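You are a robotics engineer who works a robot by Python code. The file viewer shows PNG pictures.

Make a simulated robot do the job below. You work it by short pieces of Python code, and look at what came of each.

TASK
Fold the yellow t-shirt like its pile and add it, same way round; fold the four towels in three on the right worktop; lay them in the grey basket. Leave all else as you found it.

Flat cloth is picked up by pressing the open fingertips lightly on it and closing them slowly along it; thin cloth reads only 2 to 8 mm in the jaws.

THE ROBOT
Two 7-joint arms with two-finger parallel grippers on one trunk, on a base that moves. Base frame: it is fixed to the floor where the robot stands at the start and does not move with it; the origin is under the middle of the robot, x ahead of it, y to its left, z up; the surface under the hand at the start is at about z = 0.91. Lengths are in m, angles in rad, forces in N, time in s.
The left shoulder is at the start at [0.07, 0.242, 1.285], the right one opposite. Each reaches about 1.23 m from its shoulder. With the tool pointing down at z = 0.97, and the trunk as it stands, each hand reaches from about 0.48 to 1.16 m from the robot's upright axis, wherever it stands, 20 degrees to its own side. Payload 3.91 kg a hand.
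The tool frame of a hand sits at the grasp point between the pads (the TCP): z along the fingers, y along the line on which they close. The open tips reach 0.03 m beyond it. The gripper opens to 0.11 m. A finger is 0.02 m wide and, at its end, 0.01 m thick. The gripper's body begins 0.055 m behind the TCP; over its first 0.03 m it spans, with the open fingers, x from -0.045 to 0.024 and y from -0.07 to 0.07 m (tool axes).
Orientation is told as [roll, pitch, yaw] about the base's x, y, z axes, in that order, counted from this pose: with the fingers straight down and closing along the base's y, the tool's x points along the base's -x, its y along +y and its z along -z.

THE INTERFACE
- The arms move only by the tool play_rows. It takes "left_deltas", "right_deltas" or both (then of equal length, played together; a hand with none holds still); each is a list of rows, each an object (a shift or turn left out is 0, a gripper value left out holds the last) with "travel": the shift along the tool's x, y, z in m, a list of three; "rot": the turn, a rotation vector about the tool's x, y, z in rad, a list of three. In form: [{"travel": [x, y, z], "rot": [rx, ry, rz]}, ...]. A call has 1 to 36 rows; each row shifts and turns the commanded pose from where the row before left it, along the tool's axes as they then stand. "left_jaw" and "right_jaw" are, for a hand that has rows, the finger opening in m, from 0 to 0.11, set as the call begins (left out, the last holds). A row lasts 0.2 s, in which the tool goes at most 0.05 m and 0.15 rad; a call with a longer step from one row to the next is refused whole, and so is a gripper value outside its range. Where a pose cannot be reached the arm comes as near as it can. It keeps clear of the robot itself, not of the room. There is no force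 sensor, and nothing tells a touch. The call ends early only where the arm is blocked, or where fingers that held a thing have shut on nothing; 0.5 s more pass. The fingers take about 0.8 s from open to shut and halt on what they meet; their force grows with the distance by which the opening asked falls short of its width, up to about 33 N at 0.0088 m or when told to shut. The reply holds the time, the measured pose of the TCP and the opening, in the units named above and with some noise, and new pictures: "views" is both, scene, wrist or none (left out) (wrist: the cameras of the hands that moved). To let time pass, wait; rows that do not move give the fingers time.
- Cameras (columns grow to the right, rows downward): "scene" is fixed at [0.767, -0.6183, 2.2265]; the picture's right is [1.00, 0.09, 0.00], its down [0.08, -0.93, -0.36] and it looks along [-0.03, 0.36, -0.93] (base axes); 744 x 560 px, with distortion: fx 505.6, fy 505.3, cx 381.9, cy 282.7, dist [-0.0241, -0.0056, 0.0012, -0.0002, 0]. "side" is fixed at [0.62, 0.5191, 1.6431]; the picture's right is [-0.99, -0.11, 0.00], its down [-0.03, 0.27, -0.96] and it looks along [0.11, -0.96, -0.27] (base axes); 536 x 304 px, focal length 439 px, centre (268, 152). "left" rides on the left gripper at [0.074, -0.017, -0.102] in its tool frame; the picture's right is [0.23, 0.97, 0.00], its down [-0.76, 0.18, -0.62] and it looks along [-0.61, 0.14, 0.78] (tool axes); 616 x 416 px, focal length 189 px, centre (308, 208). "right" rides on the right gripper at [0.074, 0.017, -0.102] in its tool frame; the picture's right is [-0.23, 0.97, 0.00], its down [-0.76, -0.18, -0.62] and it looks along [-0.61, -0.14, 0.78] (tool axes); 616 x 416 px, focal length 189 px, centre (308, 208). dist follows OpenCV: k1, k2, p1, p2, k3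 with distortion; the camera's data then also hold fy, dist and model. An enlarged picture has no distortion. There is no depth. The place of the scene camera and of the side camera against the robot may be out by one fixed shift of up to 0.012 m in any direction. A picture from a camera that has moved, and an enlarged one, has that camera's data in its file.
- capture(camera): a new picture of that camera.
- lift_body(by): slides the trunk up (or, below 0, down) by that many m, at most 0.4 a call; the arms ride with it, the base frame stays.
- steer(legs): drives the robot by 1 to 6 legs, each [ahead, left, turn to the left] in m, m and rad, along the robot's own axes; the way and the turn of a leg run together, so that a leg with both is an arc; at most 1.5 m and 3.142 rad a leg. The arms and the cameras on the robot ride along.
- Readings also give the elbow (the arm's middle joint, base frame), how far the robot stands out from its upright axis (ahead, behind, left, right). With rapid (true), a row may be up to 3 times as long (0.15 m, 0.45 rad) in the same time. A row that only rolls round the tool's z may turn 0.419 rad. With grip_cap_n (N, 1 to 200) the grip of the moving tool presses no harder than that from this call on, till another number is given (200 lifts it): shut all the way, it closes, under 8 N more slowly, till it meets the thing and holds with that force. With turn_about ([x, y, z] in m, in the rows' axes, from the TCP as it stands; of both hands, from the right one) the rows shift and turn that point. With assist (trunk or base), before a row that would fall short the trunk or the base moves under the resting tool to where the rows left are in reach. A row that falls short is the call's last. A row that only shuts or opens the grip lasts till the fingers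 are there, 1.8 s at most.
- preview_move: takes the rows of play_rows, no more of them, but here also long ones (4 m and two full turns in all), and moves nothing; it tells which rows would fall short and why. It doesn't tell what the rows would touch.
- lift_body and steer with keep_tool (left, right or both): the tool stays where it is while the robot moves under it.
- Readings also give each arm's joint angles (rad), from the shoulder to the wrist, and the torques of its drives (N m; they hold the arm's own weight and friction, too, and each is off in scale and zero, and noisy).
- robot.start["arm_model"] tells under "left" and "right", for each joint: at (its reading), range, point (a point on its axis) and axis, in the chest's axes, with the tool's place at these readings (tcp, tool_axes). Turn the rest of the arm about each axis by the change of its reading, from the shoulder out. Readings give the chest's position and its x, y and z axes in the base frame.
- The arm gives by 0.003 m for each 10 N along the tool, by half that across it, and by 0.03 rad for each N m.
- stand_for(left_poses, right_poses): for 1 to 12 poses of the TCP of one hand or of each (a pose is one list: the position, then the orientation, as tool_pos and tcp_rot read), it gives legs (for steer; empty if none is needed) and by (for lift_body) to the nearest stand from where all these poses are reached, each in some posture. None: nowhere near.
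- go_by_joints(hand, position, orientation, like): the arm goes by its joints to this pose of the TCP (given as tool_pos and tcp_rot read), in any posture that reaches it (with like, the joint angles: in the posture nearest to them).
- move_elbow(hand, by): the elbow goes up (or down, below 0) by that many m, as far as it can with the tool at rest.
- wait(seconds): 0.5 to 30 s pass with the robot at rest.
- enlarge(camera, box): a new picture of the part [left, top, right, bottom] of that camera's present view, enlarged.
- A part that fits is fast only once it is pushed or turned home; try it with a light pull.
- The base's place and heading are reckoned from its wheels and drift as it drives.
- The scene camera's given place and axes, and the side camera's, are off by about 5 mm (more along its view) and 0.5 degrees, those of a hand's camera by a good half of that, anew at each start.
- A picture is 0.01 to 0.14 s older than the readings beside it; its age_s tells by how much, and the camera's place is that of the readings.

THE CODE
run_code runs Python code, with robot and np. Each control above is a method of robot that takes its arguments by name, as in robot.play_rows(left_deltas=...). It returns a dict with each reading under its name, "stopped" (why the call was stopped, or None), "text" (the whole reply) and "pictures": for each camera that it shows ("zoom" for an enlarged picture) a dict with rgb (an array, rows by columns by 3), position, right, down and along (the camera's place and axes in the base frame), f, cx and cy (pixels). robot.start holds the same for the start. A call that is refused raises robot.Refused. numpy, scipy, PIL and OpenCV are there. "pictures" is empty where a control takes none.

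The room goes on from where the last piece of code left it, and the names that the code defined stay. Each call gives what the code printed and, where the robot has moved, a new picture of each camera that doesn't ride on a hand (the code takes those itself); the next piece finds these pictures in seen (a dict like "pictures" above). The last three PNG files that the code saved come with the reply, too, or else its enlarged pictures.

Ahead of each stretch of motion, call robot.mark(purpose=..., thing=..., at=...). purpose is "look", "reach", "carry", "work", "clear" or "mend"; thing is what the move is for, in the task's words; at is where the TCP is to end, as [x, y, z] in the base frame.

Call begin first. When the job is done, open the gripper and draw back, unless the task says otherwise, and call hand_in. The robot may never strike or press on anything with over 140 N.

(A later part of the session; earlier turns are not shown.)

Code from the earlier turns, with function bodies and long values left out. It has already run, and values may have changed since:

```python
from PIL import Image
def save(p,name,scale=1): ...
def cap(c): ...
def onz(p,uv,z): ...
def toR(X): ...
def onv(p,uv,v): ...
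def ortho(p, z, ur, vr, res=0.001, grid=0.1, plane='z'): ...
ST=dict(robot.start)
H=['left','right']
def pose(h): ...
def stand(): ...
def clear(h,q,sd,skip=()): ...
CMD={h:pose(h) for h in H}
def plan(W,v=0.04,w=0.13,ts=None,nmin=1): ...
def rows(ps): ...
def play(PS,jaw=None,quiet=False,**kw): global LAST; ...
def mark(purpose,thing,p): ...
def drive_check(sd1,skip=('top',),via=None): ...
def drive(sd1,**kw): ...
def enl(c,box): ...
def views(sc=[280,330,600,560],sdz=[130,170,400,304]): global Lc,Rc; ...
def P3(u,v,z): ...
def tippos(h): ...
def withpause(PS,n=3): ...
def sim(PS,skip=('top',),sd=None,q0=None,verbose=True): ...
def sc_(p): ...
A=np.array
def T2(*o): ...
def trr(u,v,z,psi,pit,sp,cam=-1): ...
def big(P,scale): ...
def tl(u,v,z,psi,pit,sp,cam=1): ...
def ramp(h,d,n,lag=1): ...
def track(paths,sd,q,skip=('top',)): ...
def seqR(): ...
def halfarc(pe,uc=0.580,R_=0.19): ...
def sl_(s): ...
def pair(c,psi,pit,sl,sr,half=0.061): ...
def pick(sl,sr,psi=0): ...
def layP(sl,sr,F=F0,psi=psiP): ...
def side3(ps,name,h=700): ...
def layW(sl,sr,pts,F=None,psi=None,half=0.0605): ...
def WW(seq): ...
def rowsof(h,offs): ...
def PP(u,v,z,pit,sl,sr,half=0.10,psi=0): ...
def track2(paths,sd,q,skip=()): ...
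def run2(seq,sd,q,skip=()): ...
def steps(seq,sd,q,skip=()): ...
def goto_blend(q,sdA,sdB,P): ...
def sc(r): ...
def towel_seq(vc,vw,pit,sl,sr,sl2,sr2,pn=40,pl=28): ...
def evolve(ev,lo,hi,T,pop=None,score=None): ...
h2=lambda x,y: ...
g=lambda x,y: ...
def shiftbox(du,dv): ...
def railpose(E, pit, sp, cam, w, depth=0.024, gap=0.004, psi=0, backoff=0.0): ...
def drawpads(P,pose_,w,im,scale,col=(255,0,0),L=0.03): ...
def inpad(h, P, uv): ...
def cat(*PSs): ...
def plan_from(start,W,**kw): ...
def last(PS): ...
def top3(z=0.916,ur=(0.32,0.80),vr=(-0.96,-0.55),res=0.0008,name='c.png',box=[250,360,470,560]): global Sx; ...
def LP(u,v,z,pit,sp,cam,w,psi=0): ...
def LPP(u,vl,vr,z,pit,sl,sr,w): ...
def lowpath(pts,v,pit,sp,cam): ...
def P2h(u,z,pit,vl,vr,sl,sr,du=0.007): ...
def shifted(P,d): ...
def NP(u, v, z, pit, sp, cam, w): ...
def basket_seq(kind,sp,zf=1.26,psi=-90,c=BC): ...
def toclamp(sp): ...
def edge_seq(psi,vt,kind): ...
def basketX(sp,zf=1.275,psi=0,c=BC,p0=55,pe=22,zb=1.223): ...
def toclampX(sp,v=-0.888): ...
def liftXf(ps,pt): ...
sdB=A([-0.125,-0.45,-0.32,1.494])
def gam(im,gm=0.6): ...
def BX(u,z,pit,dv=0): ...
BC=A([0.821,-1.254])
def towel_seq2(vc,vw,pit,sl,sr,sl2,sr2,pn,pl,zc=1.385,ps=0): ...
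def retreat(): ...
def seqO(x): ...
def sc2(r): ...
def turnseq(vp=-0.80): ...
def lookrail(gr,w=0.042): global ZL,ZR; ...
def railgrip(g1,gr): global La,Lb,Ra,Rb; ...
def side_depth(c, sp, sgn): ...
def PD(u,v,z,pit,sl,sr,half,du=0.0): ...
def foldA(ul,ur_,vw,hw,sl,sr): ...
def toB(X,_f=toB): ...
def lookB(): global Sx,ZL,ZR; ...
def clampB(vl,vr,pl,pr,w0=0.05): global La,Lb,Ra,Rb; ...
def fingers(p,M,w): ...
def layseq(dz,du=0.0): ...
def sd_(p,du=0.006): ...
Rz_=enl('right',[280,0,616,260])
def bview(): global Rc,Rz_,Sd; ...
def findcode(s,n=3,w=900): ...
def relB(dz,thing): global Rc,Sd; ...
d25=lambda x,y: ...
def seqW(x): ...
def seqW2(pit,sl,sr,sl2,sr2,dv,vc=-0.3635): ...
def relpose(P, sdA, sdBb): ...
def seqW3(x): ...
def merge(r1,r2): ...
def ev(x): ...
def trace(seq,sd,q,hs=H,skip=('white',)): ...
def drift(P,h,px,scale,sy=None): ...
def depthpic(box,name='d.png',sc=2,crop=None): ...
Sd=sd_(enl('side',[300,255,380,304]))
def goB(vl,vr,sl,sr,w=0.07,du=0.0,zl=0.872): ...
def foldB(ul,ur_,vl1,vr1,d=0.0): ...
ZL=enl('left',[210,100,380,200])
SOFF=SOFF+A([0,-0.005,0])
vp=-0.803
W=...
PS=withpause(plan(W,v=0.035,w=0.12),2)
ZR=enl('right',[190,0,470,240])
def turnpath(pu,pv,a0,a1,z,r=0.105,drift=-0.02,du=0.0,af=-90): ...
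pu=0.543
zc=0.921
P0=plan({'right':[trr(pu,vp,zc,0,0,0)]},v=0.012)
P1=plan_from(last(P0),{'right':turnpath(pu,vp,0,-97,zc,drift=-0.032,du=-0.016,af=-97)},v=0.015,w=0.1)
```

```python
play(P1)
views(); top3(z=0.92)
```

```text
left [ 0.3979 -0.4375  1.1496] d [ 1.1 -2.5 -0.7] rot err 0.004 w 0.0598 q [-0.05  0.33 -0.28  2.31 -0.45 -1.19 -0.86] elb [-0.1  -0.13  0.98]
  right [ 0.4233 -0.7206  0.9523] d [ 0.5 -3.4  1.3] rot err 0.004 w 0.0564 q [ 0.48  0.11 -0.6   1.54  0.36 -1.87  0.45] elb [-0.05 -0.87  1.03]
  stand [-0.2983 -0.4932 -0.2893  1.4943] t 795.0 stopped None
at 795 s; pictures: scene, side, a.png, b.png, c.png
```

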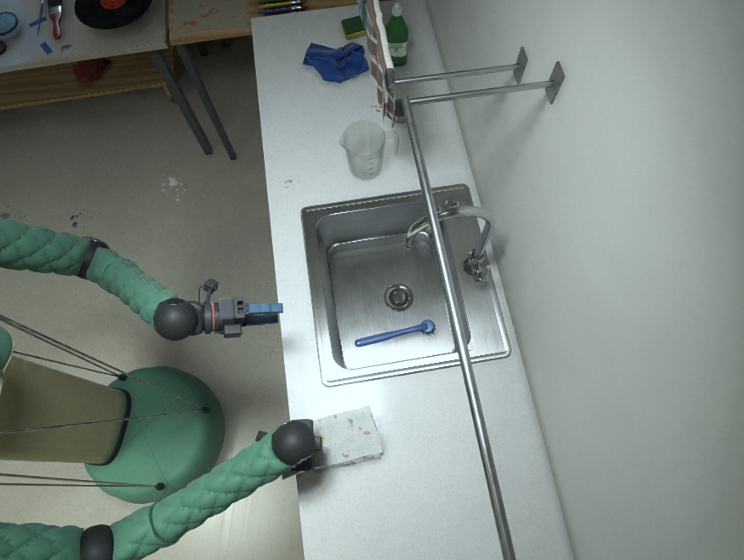

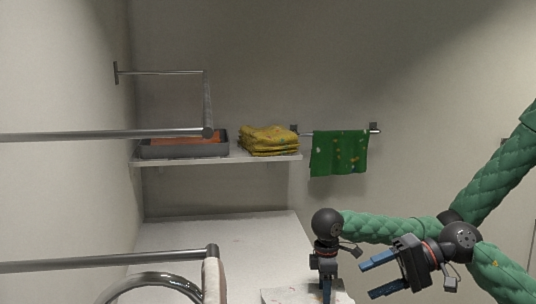

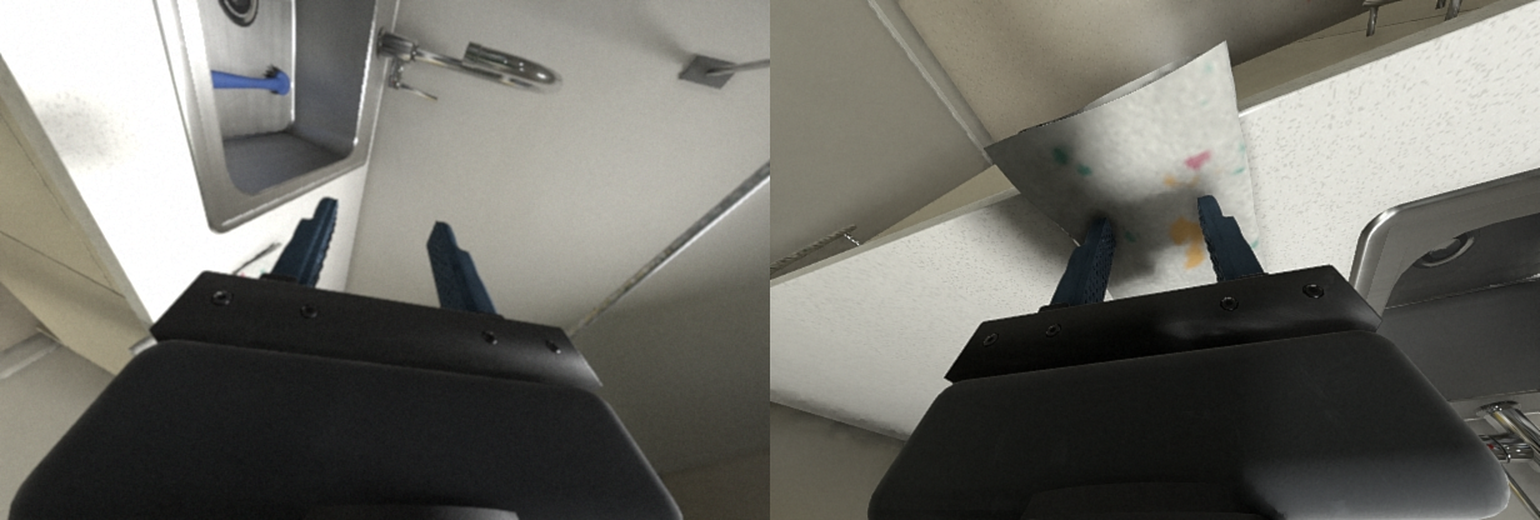

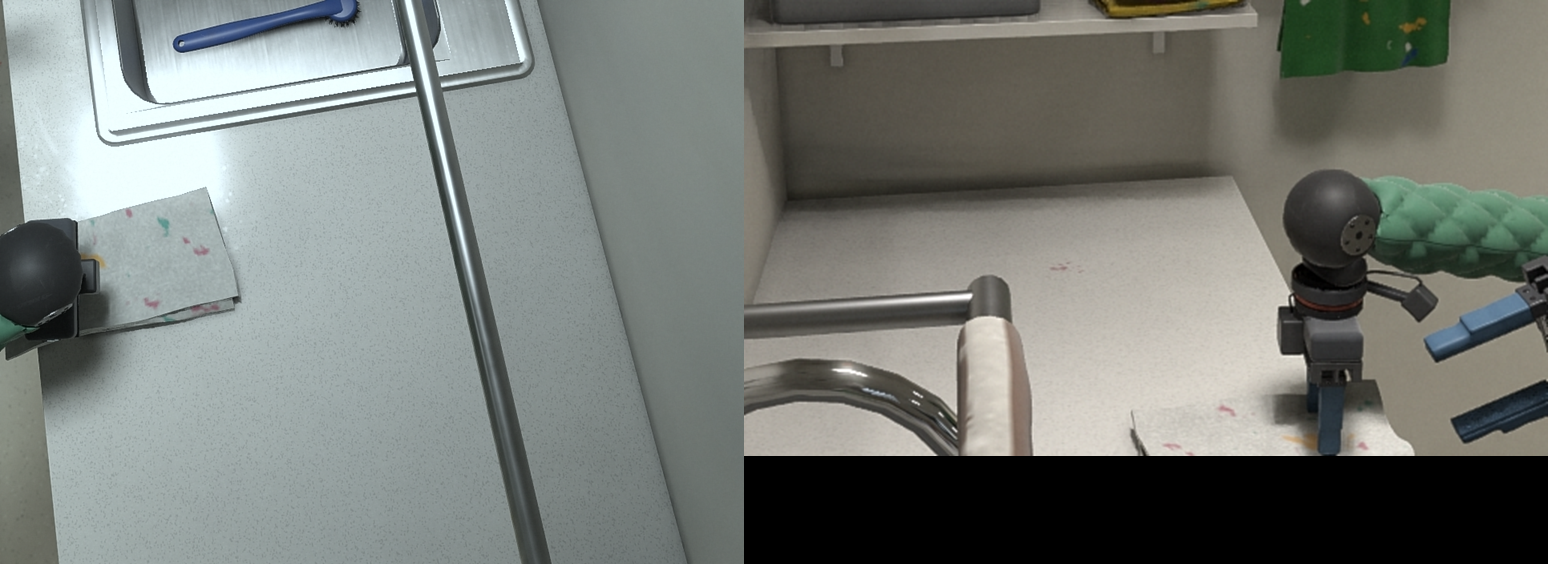

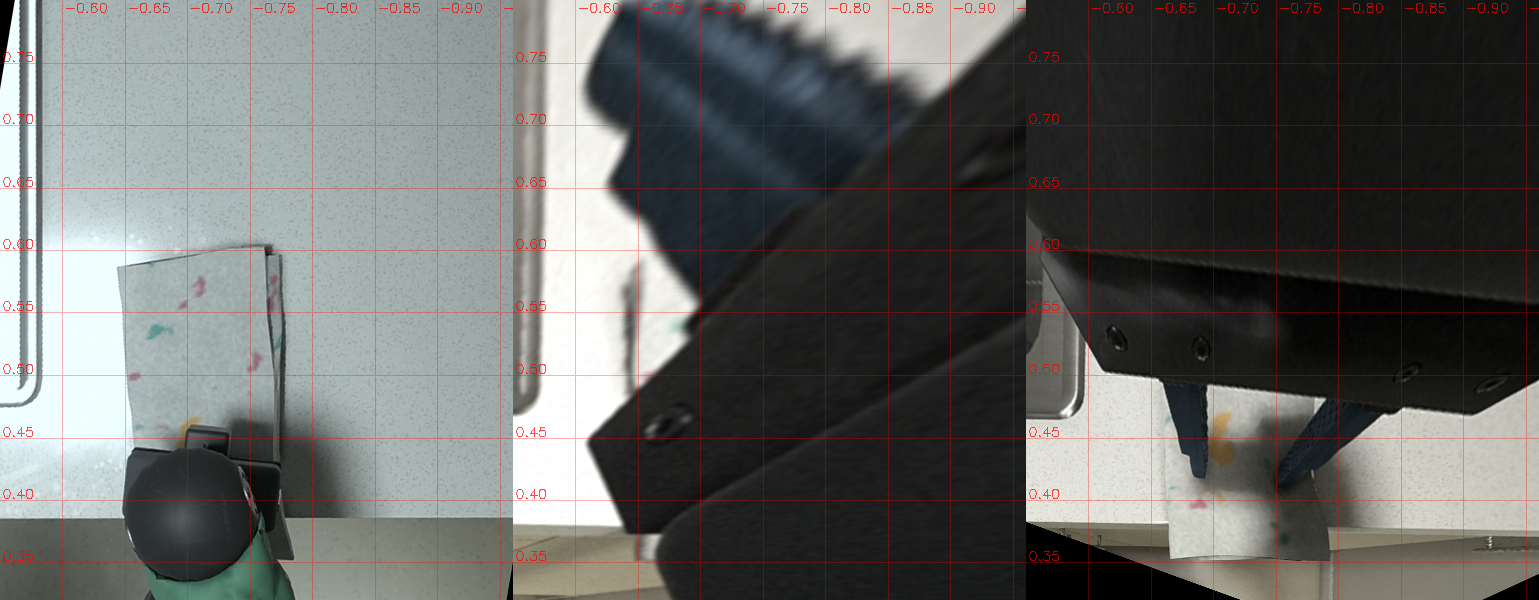

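```python
vk=-0.720; DU=-0.008
W={'right':[trr(0.421,-0.717,0.962,-94,0,0),trr(0.385+DU,vk,0.985,-52,28,3),trr(0.345+DU,vk,0.965,-12,56,6),LP(0.325+DU,vk,0.905,66,7,-1,0.075,2),LP(0.338+DU,vk,0.875,68,7,-1,0.075,2)]}
PS=plan(W,v=0.03,w=0.13); q=sim(PS)
t=robot.preview_move(right_deltas=rows(PS['right']))['text']; print(t)
if 'every row' in t:
    mark('reach','white towel',(0.352,vk,0.92))
    play({'right':PS['right'][:3]},quiet=True)
    play({'right':PS['right'][2:]},jaw=0.075)
    ZR=enl('right',[200,80,440,270]); Image.fromarray(big(ZR,1.5)).save('a.png')
    Sx=sc_(enl('scene',[230,380,400,500])); Image.fromarray(ortho(Sx,0.922,(0.30,0.64),(-0.85,-0.58),0.0004,0.05)).save('b.png')
```

```text
sim right n 19 err 0.000 [ 0.59  0.64 -1.46  1.91 -0.58 -1.08 -0.02] elb [-0.13 -1.1   1.12] (0.05, 'q6', 4) [('top*', (0.093, 0)), ('wallR', (0.2, 17)), ('grail', (0.218, 17))]
 arms 0.094
every row is in reach
  left [ 0.3976 -0.4389  1.1498] d [ 0.8 -3.9 -0.5] rot err 0.004 w 0.0598 q [-0.05  0.33 -0.28  2.31 -0.45 -1.19 -0.86] elb [-0.1  -0.13  0.98]
  right [ 0.318  -0.7203  0.9207] d [ 1.6 -3.5 -0.2] rot err 0.004 w 0.0755 q [ 0.58  0.63 -1.45  1.9  -0.58 -1.08 -0.03] elb [-0.14 -1.1   1.12]
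  stand [-0.2983 -0.4932 -0.2893  1.4944] t 800.3 stopped None
at 800 s; pictures: scene, side, a.png, b.png
```

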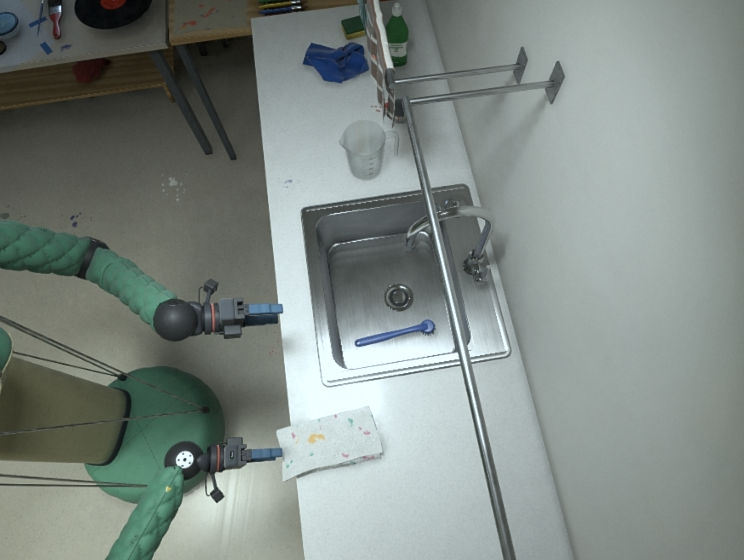

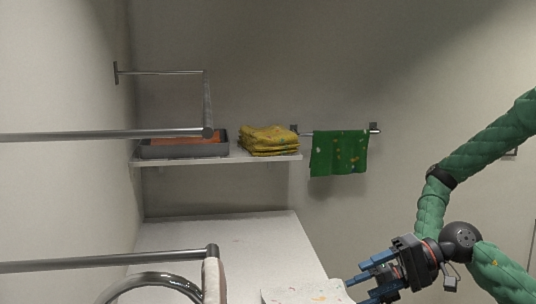

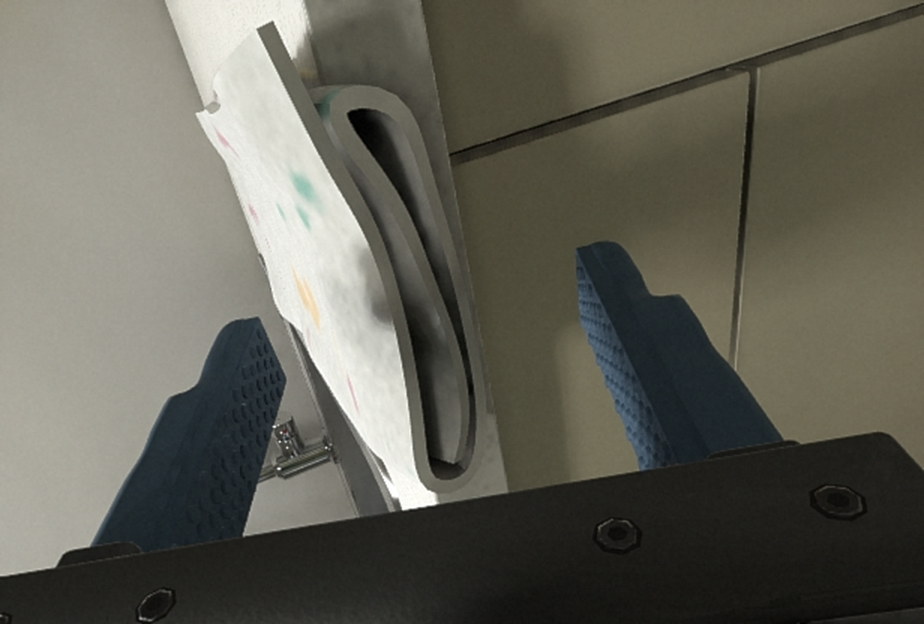

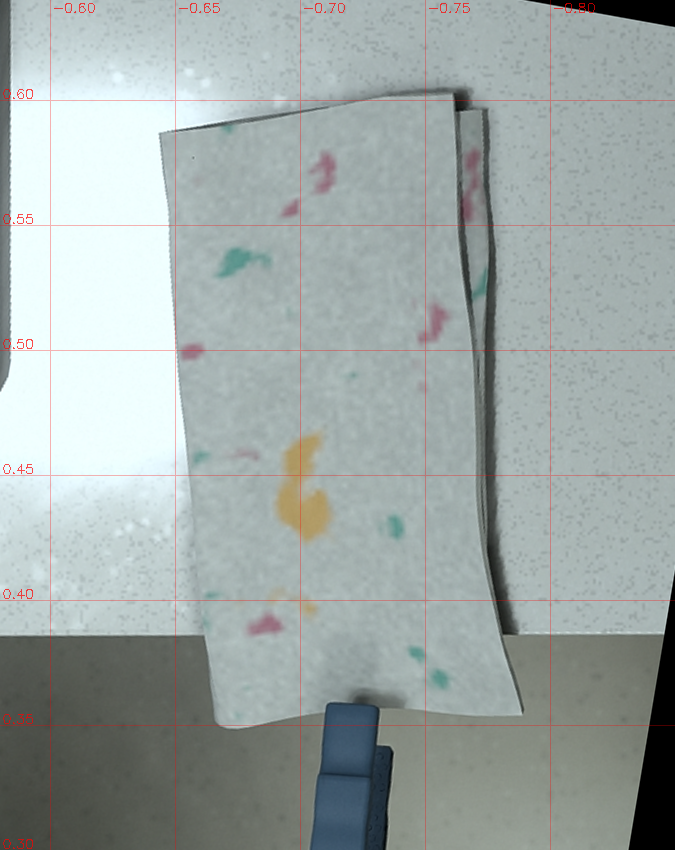

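```python
W={'right':[LP(0.36+DU,vk,0.876,68,7,-1,0.075,2),LP(0.380+DU,vk,0.882,68,7,-1,0.075,2),LP(0.383+DU,vk,0.897,68,7,-1,0.075,2)]}
play(plan(W,v=0.014,w=0.1),quiet=True)
Ra=enl('right',[200,80,440,270])
play({'right':ramp('right',(-0.011,0,-0.013),5,1)},jaw=0.0,grip_cap_n=25)
Rb=enl('right',[200,80,440,270])
Image.fromarray(np.hstack([big(Ra,1.25),big(Rb,1.25)])).save('a.png')
print(tippos('right'))
Sx=sc_(enl('scene',[230,380,400,500])); Image.fromarray(big(Sx,1.5)).save('b.png')
# room now relative to the frame in which the basket was measured
DF=A([-0.008,-0.006,0])
Wl={'right':[trr(0.405+DU,vk,0.975,2,63,7),trr(0.455+DU,vk,1.06,2,56,7),trr(0.505+DU,vk-0.01,1.135,2,53,7),trr(0.52+DU,-0.77,1.21,2,53,7),trr(0.505+DU,-0.91,1.34,2,60,7),trr(0.50+DU,-1.02,1.49,5,65,7),trr(0.515+DU,-1.135,1.565,5,65,7)]}
PS=plan(Wl,v=0.03,w=0.1); q=sim(PS)
```

```text
left [ 0.3975 -0.4387  1.1499] d [ 0.7 -3.7 -0.4] rot err 0.004 w 0.0598 q [-0.05  0.33 -0.28  2.31 -0.45 -1.19 -0.86] elb [-0.1  -0.13  0.98]
  right [ 0.3513 -0.7199  0.9303] d [ 1.  -3.1  0.4] rot err 0.001 w 0.0079 q [ 0.62  0.61 -1.43  1.86 -0.53 -1.06 -0.06] elb [-0.12 -1.09  1.12]
  stand [-0.2982 -0.4932 -0.2893  1.4942] t 805.6 stopped None
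[ 0.378  -0.7195  0.9188]
 sim right n 32 err 0.000 [ 1.39  1.04 -1.    1.75  1.05 -0.94 -1.13] elb [-0.13 -1.26  1.46] (0.49, 'q4', 18) [('wallR', (0.049, 32)), ('grail', (0.083, 17)), ('top*', (0.09, 0))]
 arms 0.162
at 806 s; pictures: scene, side, a.png, b.png
```

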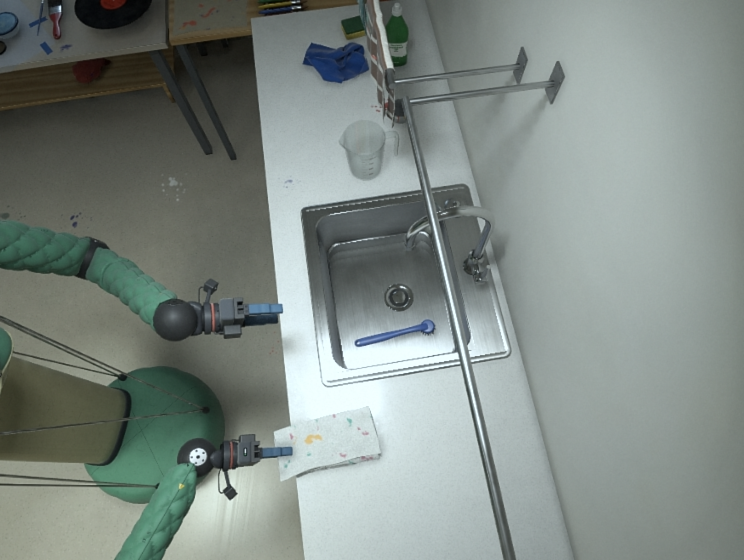

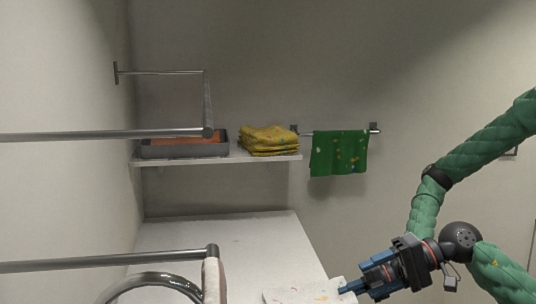

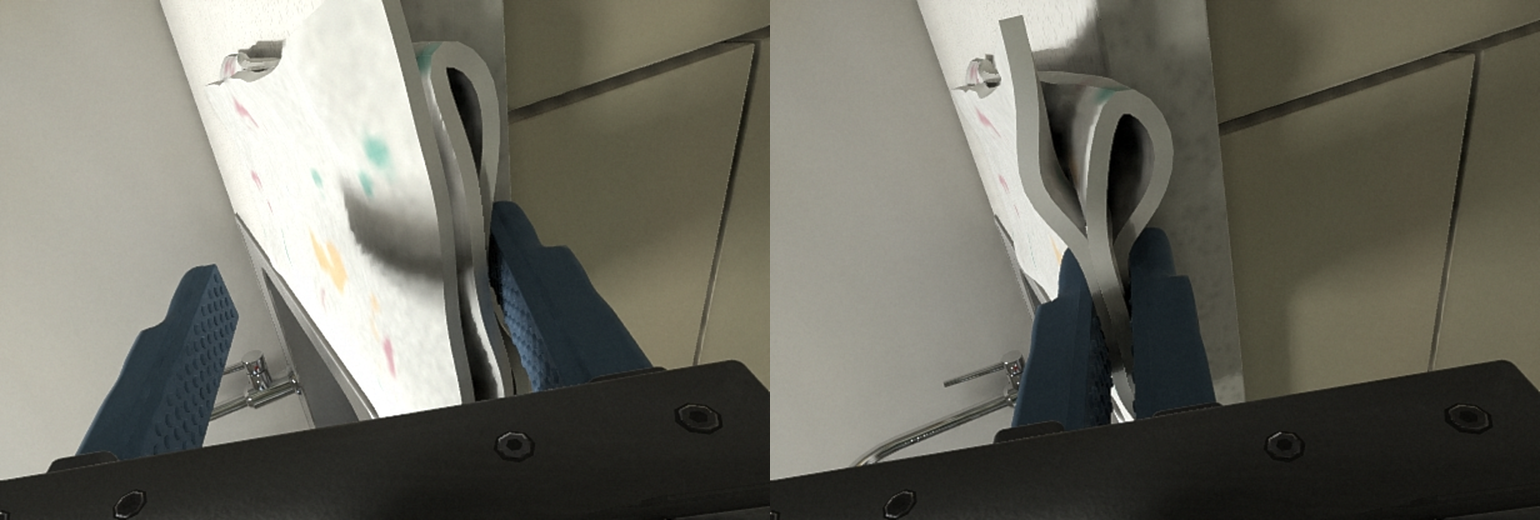

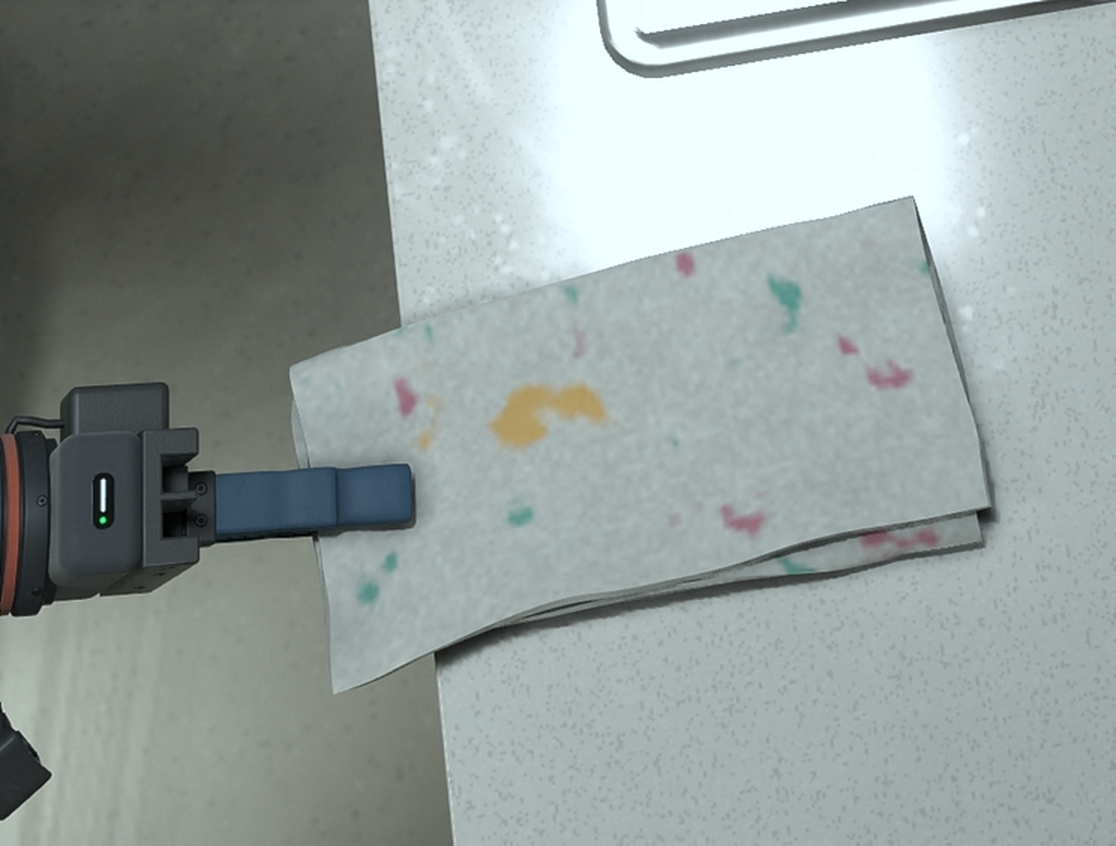

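```python
BC0=BC; BC=(BC0[0]+DF[0],BC0[1]+DF[1]); print(BC)
shiftbox(0,-0.004)
sdB2=sdB+A([DF[0],DF[1],0,0])
Wl={'right':[trr(0.405+DU,vk,0.975,2,63,7),trr(0.455+DU,vk,1.06,2,56,7),trr(0.505+DU,vk-0.01,1.135,2,53,7),trr(0.525,-0.77,1.21,1,53,7),trr(0.525,-0.91,1.34,0,60,7),trr(0.525,-1.02,1.49,0,65,7),trr(0.52,-1.115,1.565,0,65,7)]}
PS=plan(Wl,v=0.03,w=0.1); q=sim(PS)
for s in np.linspace(0,1,4):
    sdx=stand()+(sdB2-stand())*s
    print([(h,[(k,round(float(d),3)) for k,d in sorted(clear(h,q[h],sdx,('top',)).items(),key=lambda x:x[1])[:2]]) for h in H])
seqB=[('over',{'right':[trr(0.69,-1.23,1.565,0,64,7),BX(0.79,1.56,62),BX(0.887,1.545,60)]}),('lay',{'right':layseq(0.042,-0.008)}),('up',{'right':[BX(0.727,1.41,25,0.01),BX(0.712,1.46,38,0.04)]})]
steps(seqB,sdB2,q,skip=('basket',))
```

```text
(np.float64(0.813), np.float64(-1.26))
 sim right n 31 err 0.000 [ 1.39  0.99 -1.    1.76  0.92 -1.03 -1.  ] elb [-0.1  -1.25  1.45] (0.54, 'q4', 5) [('wallR', (0.062, 31)), ('grail', (0.088, 18)), ('top*', (0.09, 0))]
 arms 0.163
[('left', [('jug', 0.355), ('tap', 0.366)]), ('right', [('wallR', 0.062), ('grail', 0.179)])]
[('left', [('tap', 0.311), ('jug', 0.321)]), ('right', [('wallR', 0.072), ('grail', 0.157)])]
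[('left', [('tap', 0.256), ('tap2', 0.289)]), ('right', [('wallR', 0.083), ('grail', 0.143)])]
[('left', [('tap', 0.201), ('tap2', 0.233)]), ('right', [('wallR', 0.094), ('grail', 0.14)])]
over   ((0.031, 'r wallR s9 4'), 0.0, (0.73, 'r q4 4'), (0.32, 'r q4 3')) (array([ 1.56,  0.56, -1.04,  0.76,  1.16, -0.86, -1.64]), array([ 0.24, -1.1 ,  1.5 ]))
lay    ((0.03, 'r wallR s9 0'), 0.0, (0.56, 'r q6 4'), (0.23, 'r q6 2')) (array([ 1.45,  0.68, -1.21,  0.94,  1.21, -1.45, -1.6 ]), array([ 0.19, -1.14,  1.45]))
up     ((0.043, 'r wallR s9 0'), 0.0, (0.58, 'r q6 0'), (0.26, 'r q4 1')) (array([ 1.47,  0.86, -1.11,  1.33,  1.17, -1.28, -1.38]), array([ 0.11, -1.19,  1.47]))
at 806 s; pictures: none, as the robot has not moved
```

```python
mark('carry','white towel',(0.72,-1.255,1.33))
play(PS)
drive_check(sdB2)
views(sc=[230,380,520,560],sdz=[120,20,420,200])
```

```text
left [ 0.3972 -0.44    1.1502] d [ 0.3 -5.  -0.1] rot err 0.004 w 0.0598 q [-0.05  0.33 -0.28  2.31 -0.45 -1.19 -0.86] elb [-0.11 -0.13  0.98]
  right [ 0.4928 -1.1152  1.5778] d [-0.2 -3.9  0.2] rot err 0.006 w 0.0078 q [ 1.4   0.98 -1.01  1.76  0.91 -1.03 -0.99] elb [-0.11 -1.26  1.46]
  stand [-0.2983 -0.4932 -0.2893  1.4948] t 812.9 stopped None
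[(('right', 'wallR'), 0.064), (('right', 'rail'), 0.139), (('right', 'grail'), 0.142), (('right', 'green'), 0.143), (('right', 'brk'), 0.151)]
at 814 s; pictures: scene, side, a.png, b.png
```

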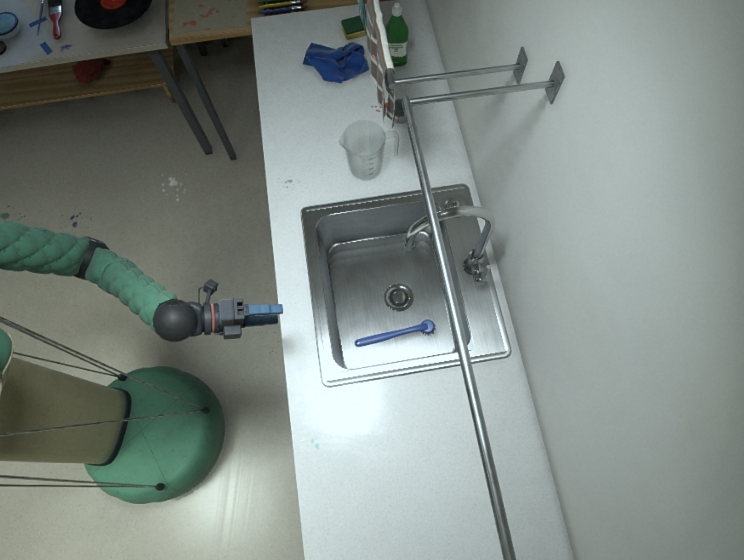

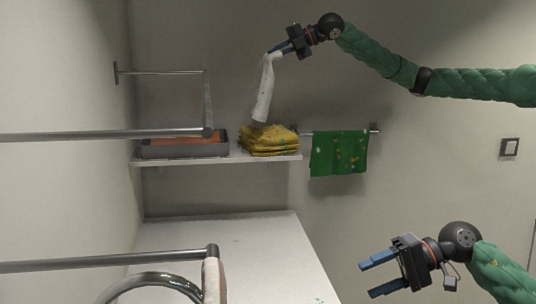

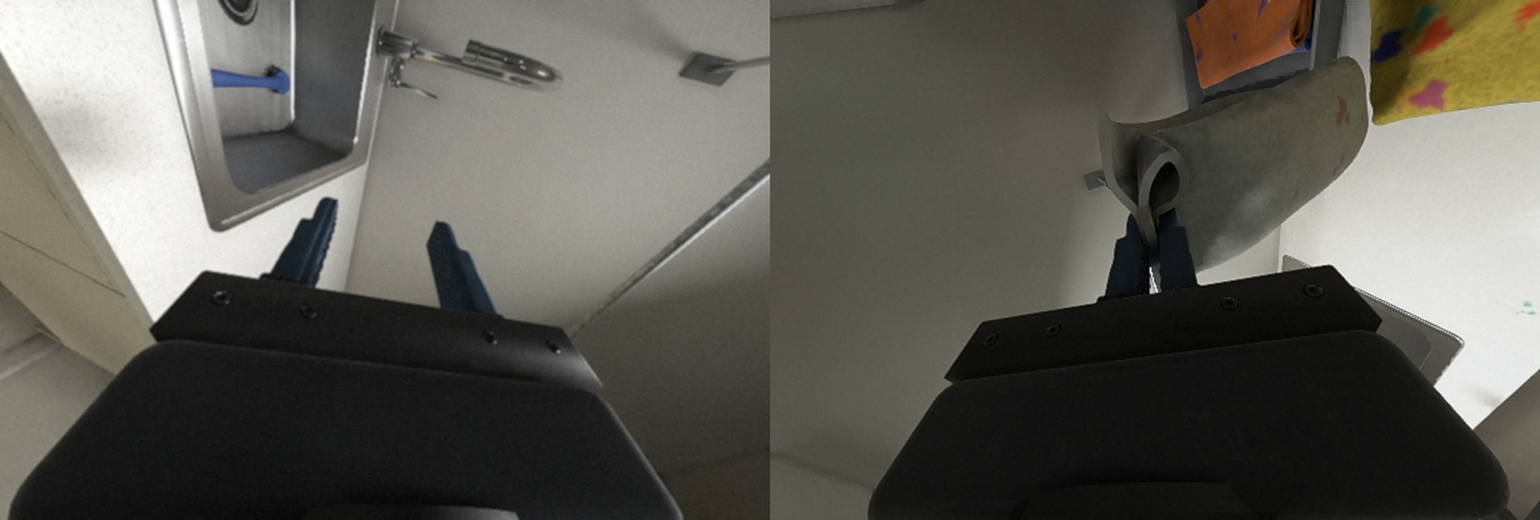

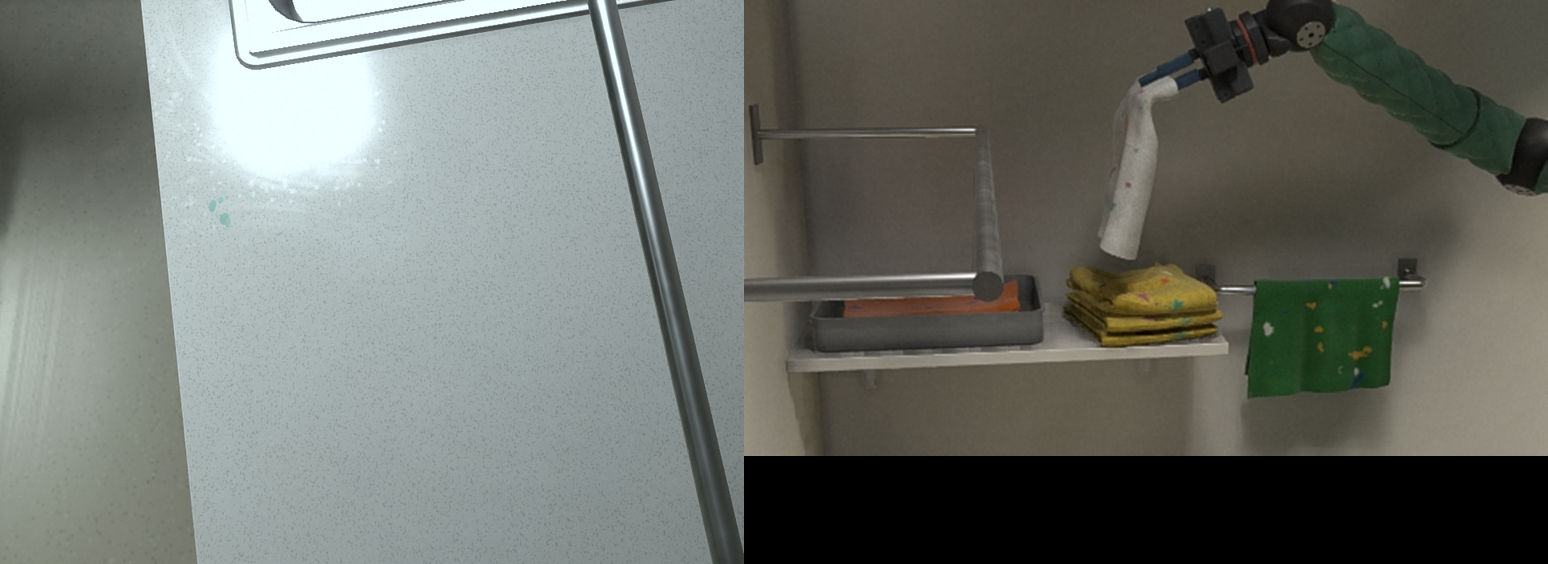

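```python
drive(sdB2)
print(tippos('right'))
Rc=cap('right')
Image.fromarray(gam(np.hstack([big(Rc,1.5),np.pad(ortho(Rc,1.27,(0.62,1.02),(-1.42,-1.08),0.00065,0.05),((0,30),(0,0),(0,0)))[:624]]))).save('a.png')
Sf=sc_(enl('scene',[310,265,380,320])); im=big(Sf,1.2).copy(); drawpads(Sf,pose('left'),ST['left_grip_width'],im,1.2); Image.fromarray(im).save('d.png')
```

```text
left [ 0.5661 -0.4243  1.1491] d [0. 0. 0.] rot err 0.000 w 0.0598 q [-0.05  0.33 -0.28  2.31 -0.45 -1.18 -0.86] elb [ 0.07 -0.1   0.98]
  right [ 0.6427 -1.1016  1.5765] d [0. 0. 0.] rot err 0.000 w 0.0078 q [ 1.4   0.98 -1.01  1.76  0.91 -1.03 -0.99] elb [ 0.03 -1.23  1.46]
  stand [-0.1334 -0.4604 -0.3193  1.4948] t 816.0 stopped None
[ 0.6696 -1.106   1.5639]
at 817 s; pictures: scene, side, a.png, d.png
```

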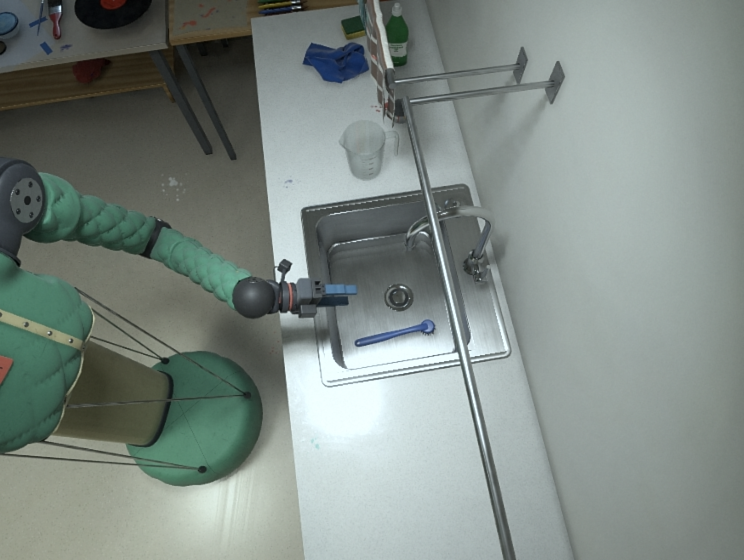

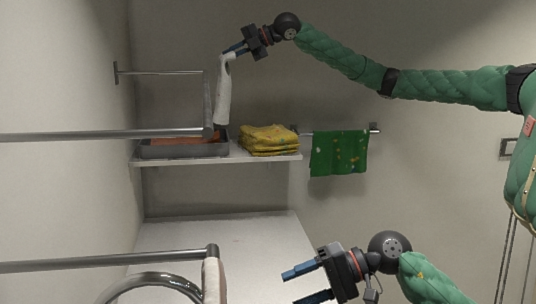

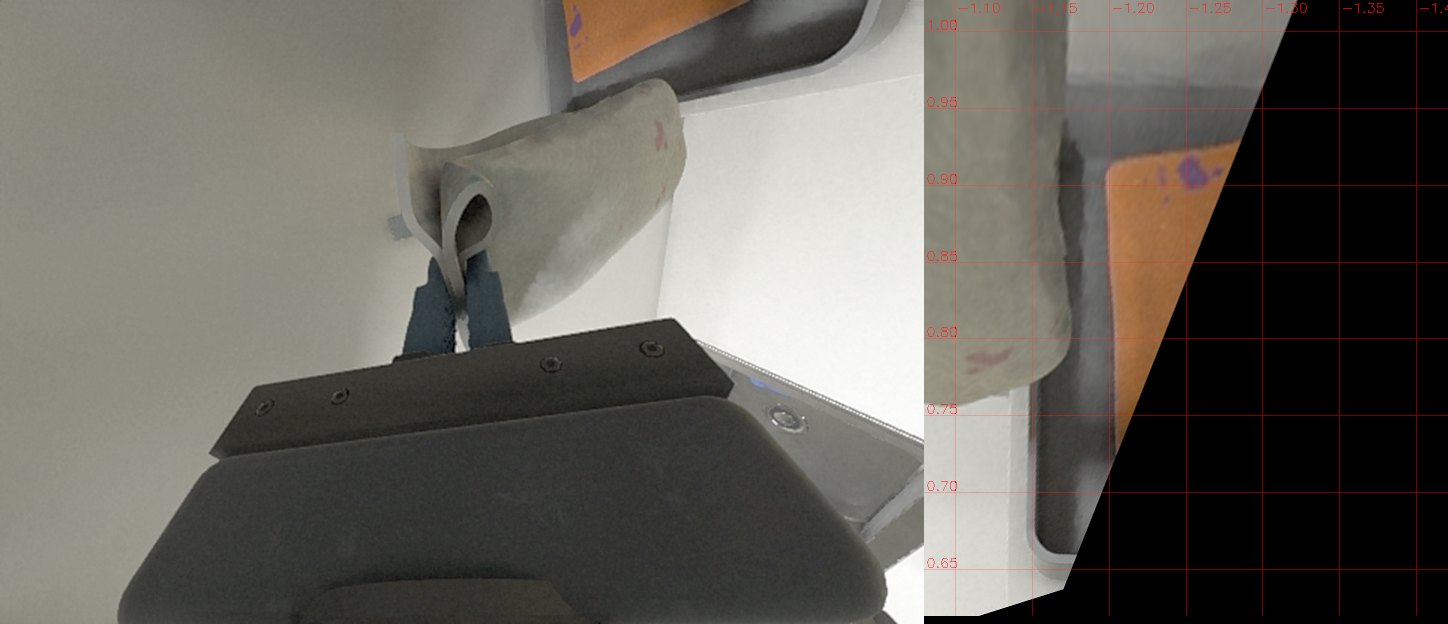

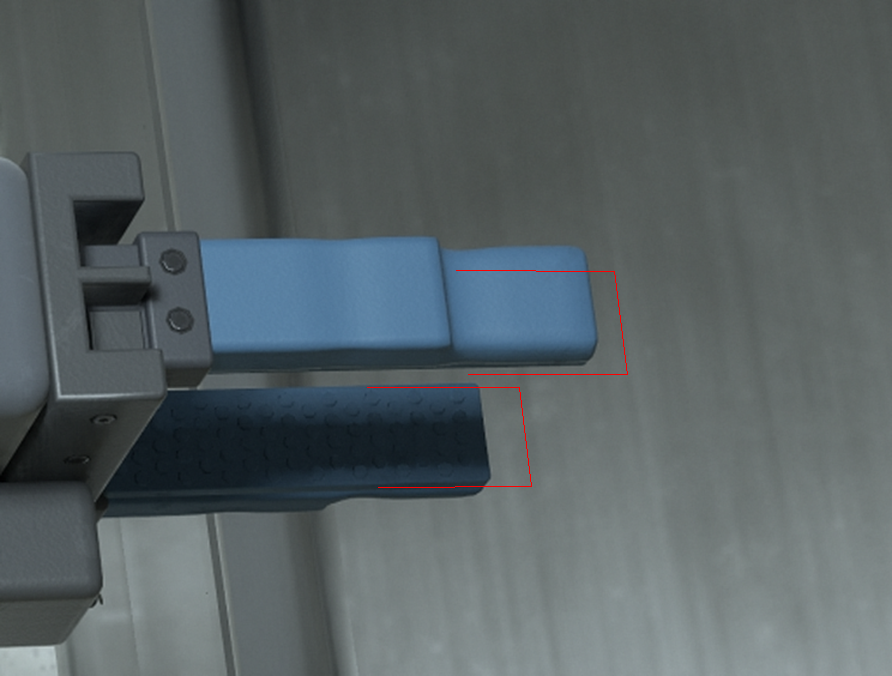

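```python
BC=(0.816,-1.258)
PS=plan({'right':[trr(0.69,-1.225,1.565,0,64,7),BX(0.79,1.56,62),BX(0.888,1.545,60)]},v=0.025,w=0.1); sim(PS,skip=('top','basket'))
t=robot.preview_move(right_deltas=rows(PS['right']))['text']; print(t)
if 'every row' in t: play(PS)
def hangview():
    global Sd,Rz_
    Sd=sd_(enl('side',[125,50,245,170]),0.001); Rz_=enl('right',[280,0,616,260])
    G=lambda im:(255*(im/255.)**0.75).astype('u1')
    Image.fromarray(G(big(Sd,2))).save('a.png'); Image.fromarray(G(big(Rz_,2))).save('b.png')
    Image.fromarray(G(ortho(cap('right'),1.262,(0.75,1.02),(-1.42,-1.10),0.0006,0.05))).save('c.png')
    print(tippos('right'))
hangview()
```

```text
sim right n 18 err 0.000 [ 1.55  0.56 -1.05  0.78  1.16 -0.86 -1.62] elb [ 0.24 -1.11  1.5 ] (0.74, 'q4', 18) [('wallR', (0.033, 18)), ('rail', (0.112, 14)), ('brk', (0.138, 18))]
 arms 0.345
every row is in reach
  left [ 0.5642 -0.4249  1.1506] d [-1.9 -0.5  1.5] rot err 0.002 w 0.0598 q [-0.05  0.33 -0.28  2.32 -0.45 -1.19 -0.86] elb [ 0.07 -0.1   0.98]
  right [ 0.8609 -1.2574  1.562 ] d [-1.5 -0.6  2.1] rot err 0.006 w 0.0078 q [ 1.54  0.56 -1.02  0.81  1.13 -0.87 -1.6 ] elb [ 0.22 -1.11  1.5 ]
  stand [-0.1335 -0.4604 -0.3193  1.4952] t 823.8 stopped None
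[ 0.888  -1.2618  1.545 ]
at 825 s; pictures: scene, side, a.png, b.png, c.png
```

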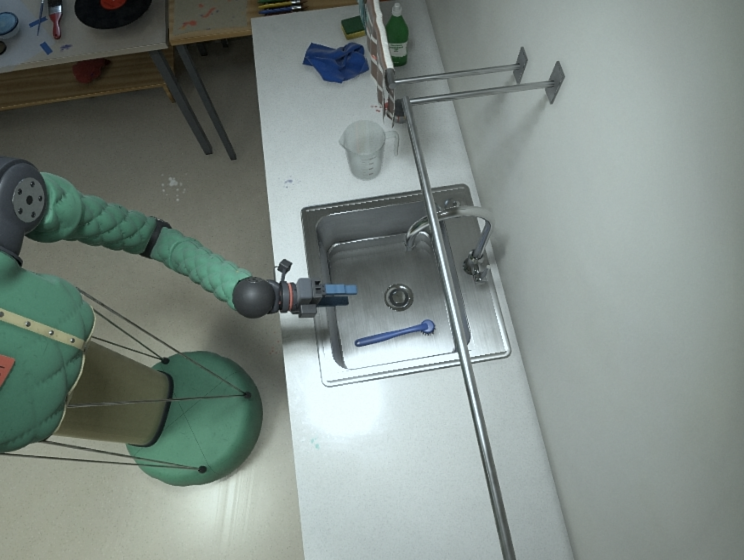

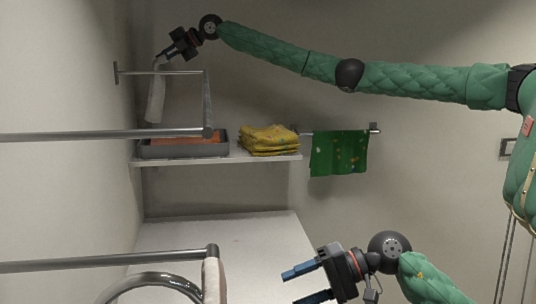

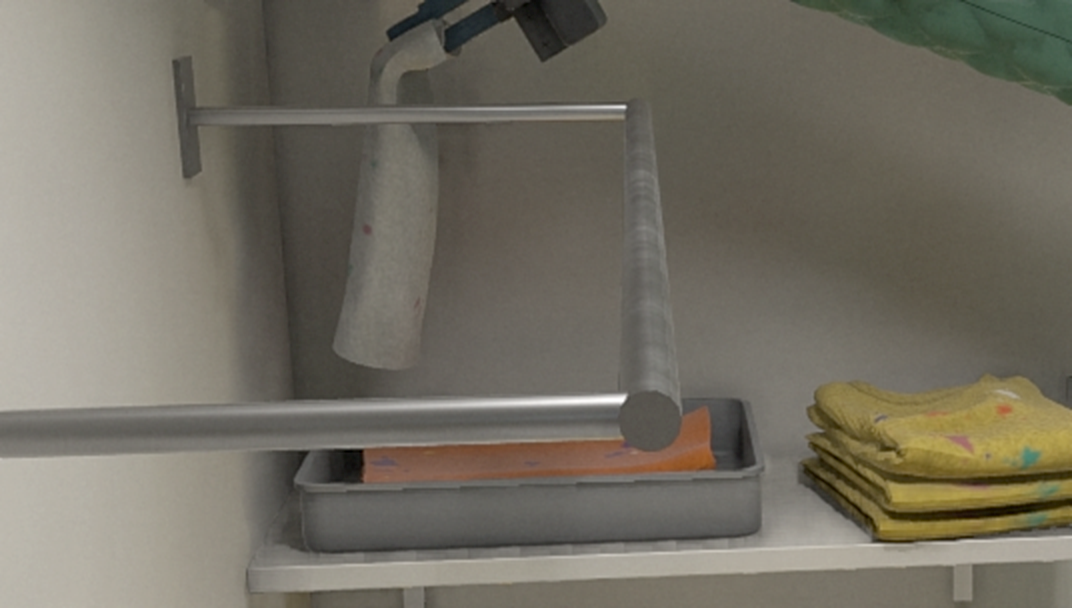

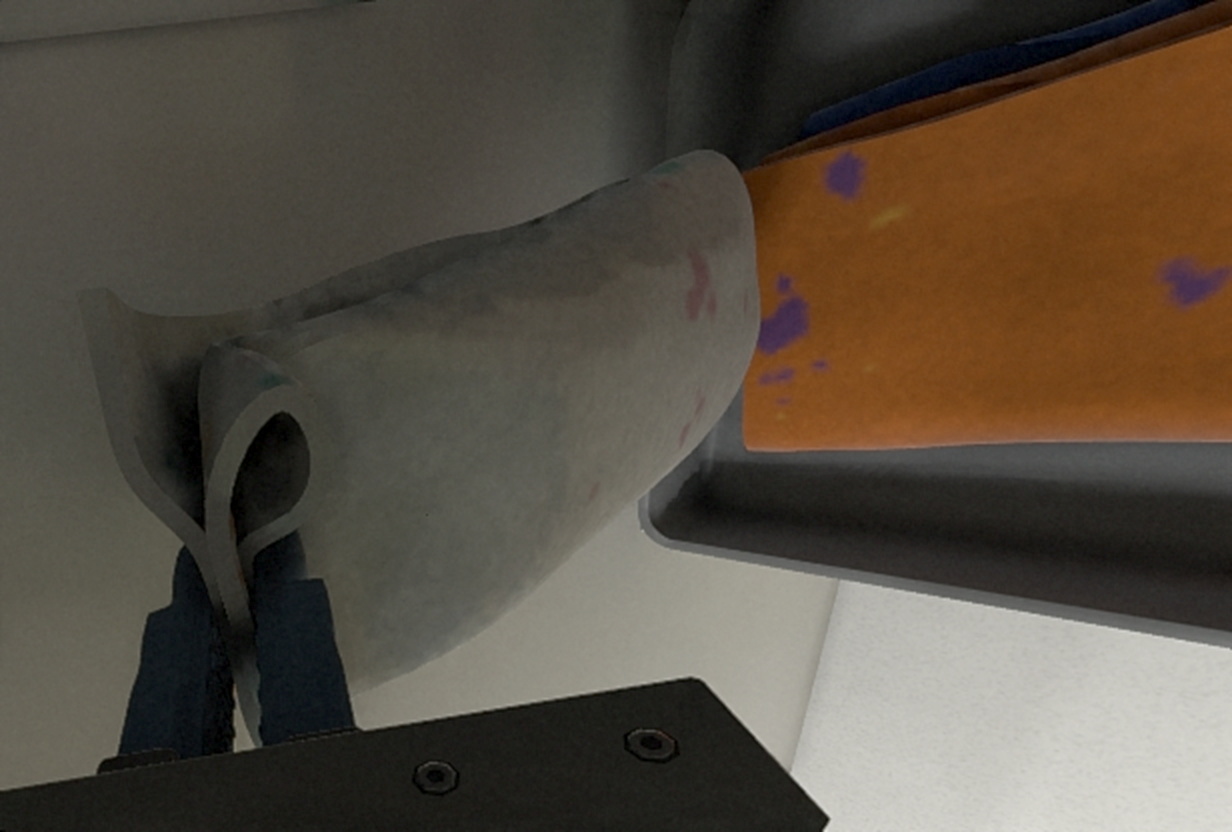

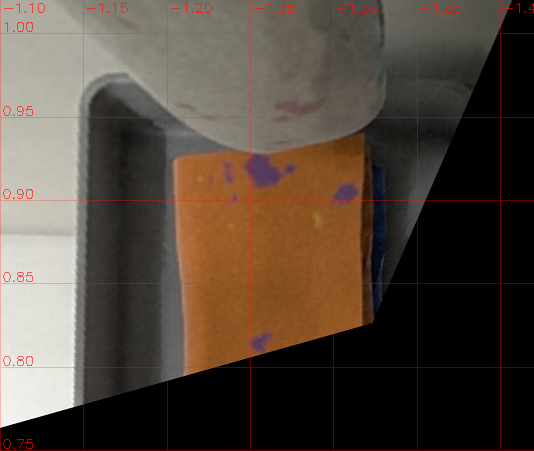

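```python
print('mid',T2((Sd,h2(414,366)),(Rz_,h2(760,300))),'left edge',onv(Sd,h2(333,348),-1.205))
print('orange far-left',T2((Sd,h2(364,476)),(Rz_,h2(746,445))),'spot',T2((Sd,h2(385,463)),(Rz_,h2(780,325))),'spot mid',T2((Sd,h2(532,464)),(Rz_,h2(1192,283))))
print([toR(onz(Rz_,h2(*p),1.325)).round(3) for p in ((705,150),(750,200),(745,380),(680,465))])
```

```text
mid (array([ 0.903, -1.276,  1.314]), array([0.0022, 0.0022])) left edge [ 0.9511 -1.205   1.3437]
orange far-left (array([ 0.934, -1.203,  1.251]), array([0.0029, 0.0029])) spot (array([ 0.927, -1.256,  1.248]), array([0.0015, 0.0015])) spot mid (array([ 0.82 , -1.253,  1.244]), array([0.0026, 0.0026]))
[array([ 0.918, -1.328,  1.325]), array([ 0.902, -1.309,  1.325]), array([ 0.897, -1.251,  1.325]), array([ 0.918, -1.217,  1.325])]
at 825 s; pictures: none, as the robot has not moved
```

```python
W={'right':[BX(u,z,p,dv) for u,z,p,dv in ((0.903,1.512,59,0.002),(0.913,1.492,58,0.003),(0.917,1.48,58,0.003),(0.912,1.466,57,0.003),(0.885,1.443,53,0.001),(0.834,1.403,43,-0.002),(0.782,1.359,31,-0.005),(0.746,1.325,21,-0.007),(0.731,1.304,16,-0.008))]}
PS=plan(W,v=0.015,w=0.08); sim(PS,skip=('top','basket'))
play(PS)
def bview(du=0.001):
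    global Sd,Rz_,Rc
    Sd=sd_(enl('side',[125,70,245,170]),du); Rc=cap('right')
    G=lambda im:(255*(im/255.)**0.75).astype('u1')
    Image.fromarray(G(big(Sd,2))).save('a.png')
    Image.fromarray(G(big(Rc,2))).save('b.png')
bview()
```

```text
sim right n 24 err 0.000 [ 1.43  0.69 -1.19  0.96  1.2  -1.45 -1.6 ] elb [ 0.18 -1.15  1.44] (0.56, 'q6', 24) [('wallR', (0.029, 24)), ('pile', (0.062, 24)), ('rail', (0.086, 7))]
 arms 0.345
  left [ 0.5648 -0.4247  1.1503] d [-1.2 -0.4  1.2] rot err 0.002 w 0.0598 q [-0.05  0.33 -0.28  2.32 -0.45 -1.19 -0.86] elb [ 0.07 -0.1   0.98]
  right [ 0.7221 -1.2577  1.3339] d [-0.9 -0.2  1.3] rot err 0.006 w 0.0078 q [ 1.44  0.7  -1.22  0.98  1.21 -1.45 -1.57] elb [ 0.17 -1.15  1.45]
  stand [-0.1335 -0.4605 -0.3193  1.4946] t 831.8 stopped None
at 832 s; pictures: scene, side, a.png, b.png
```

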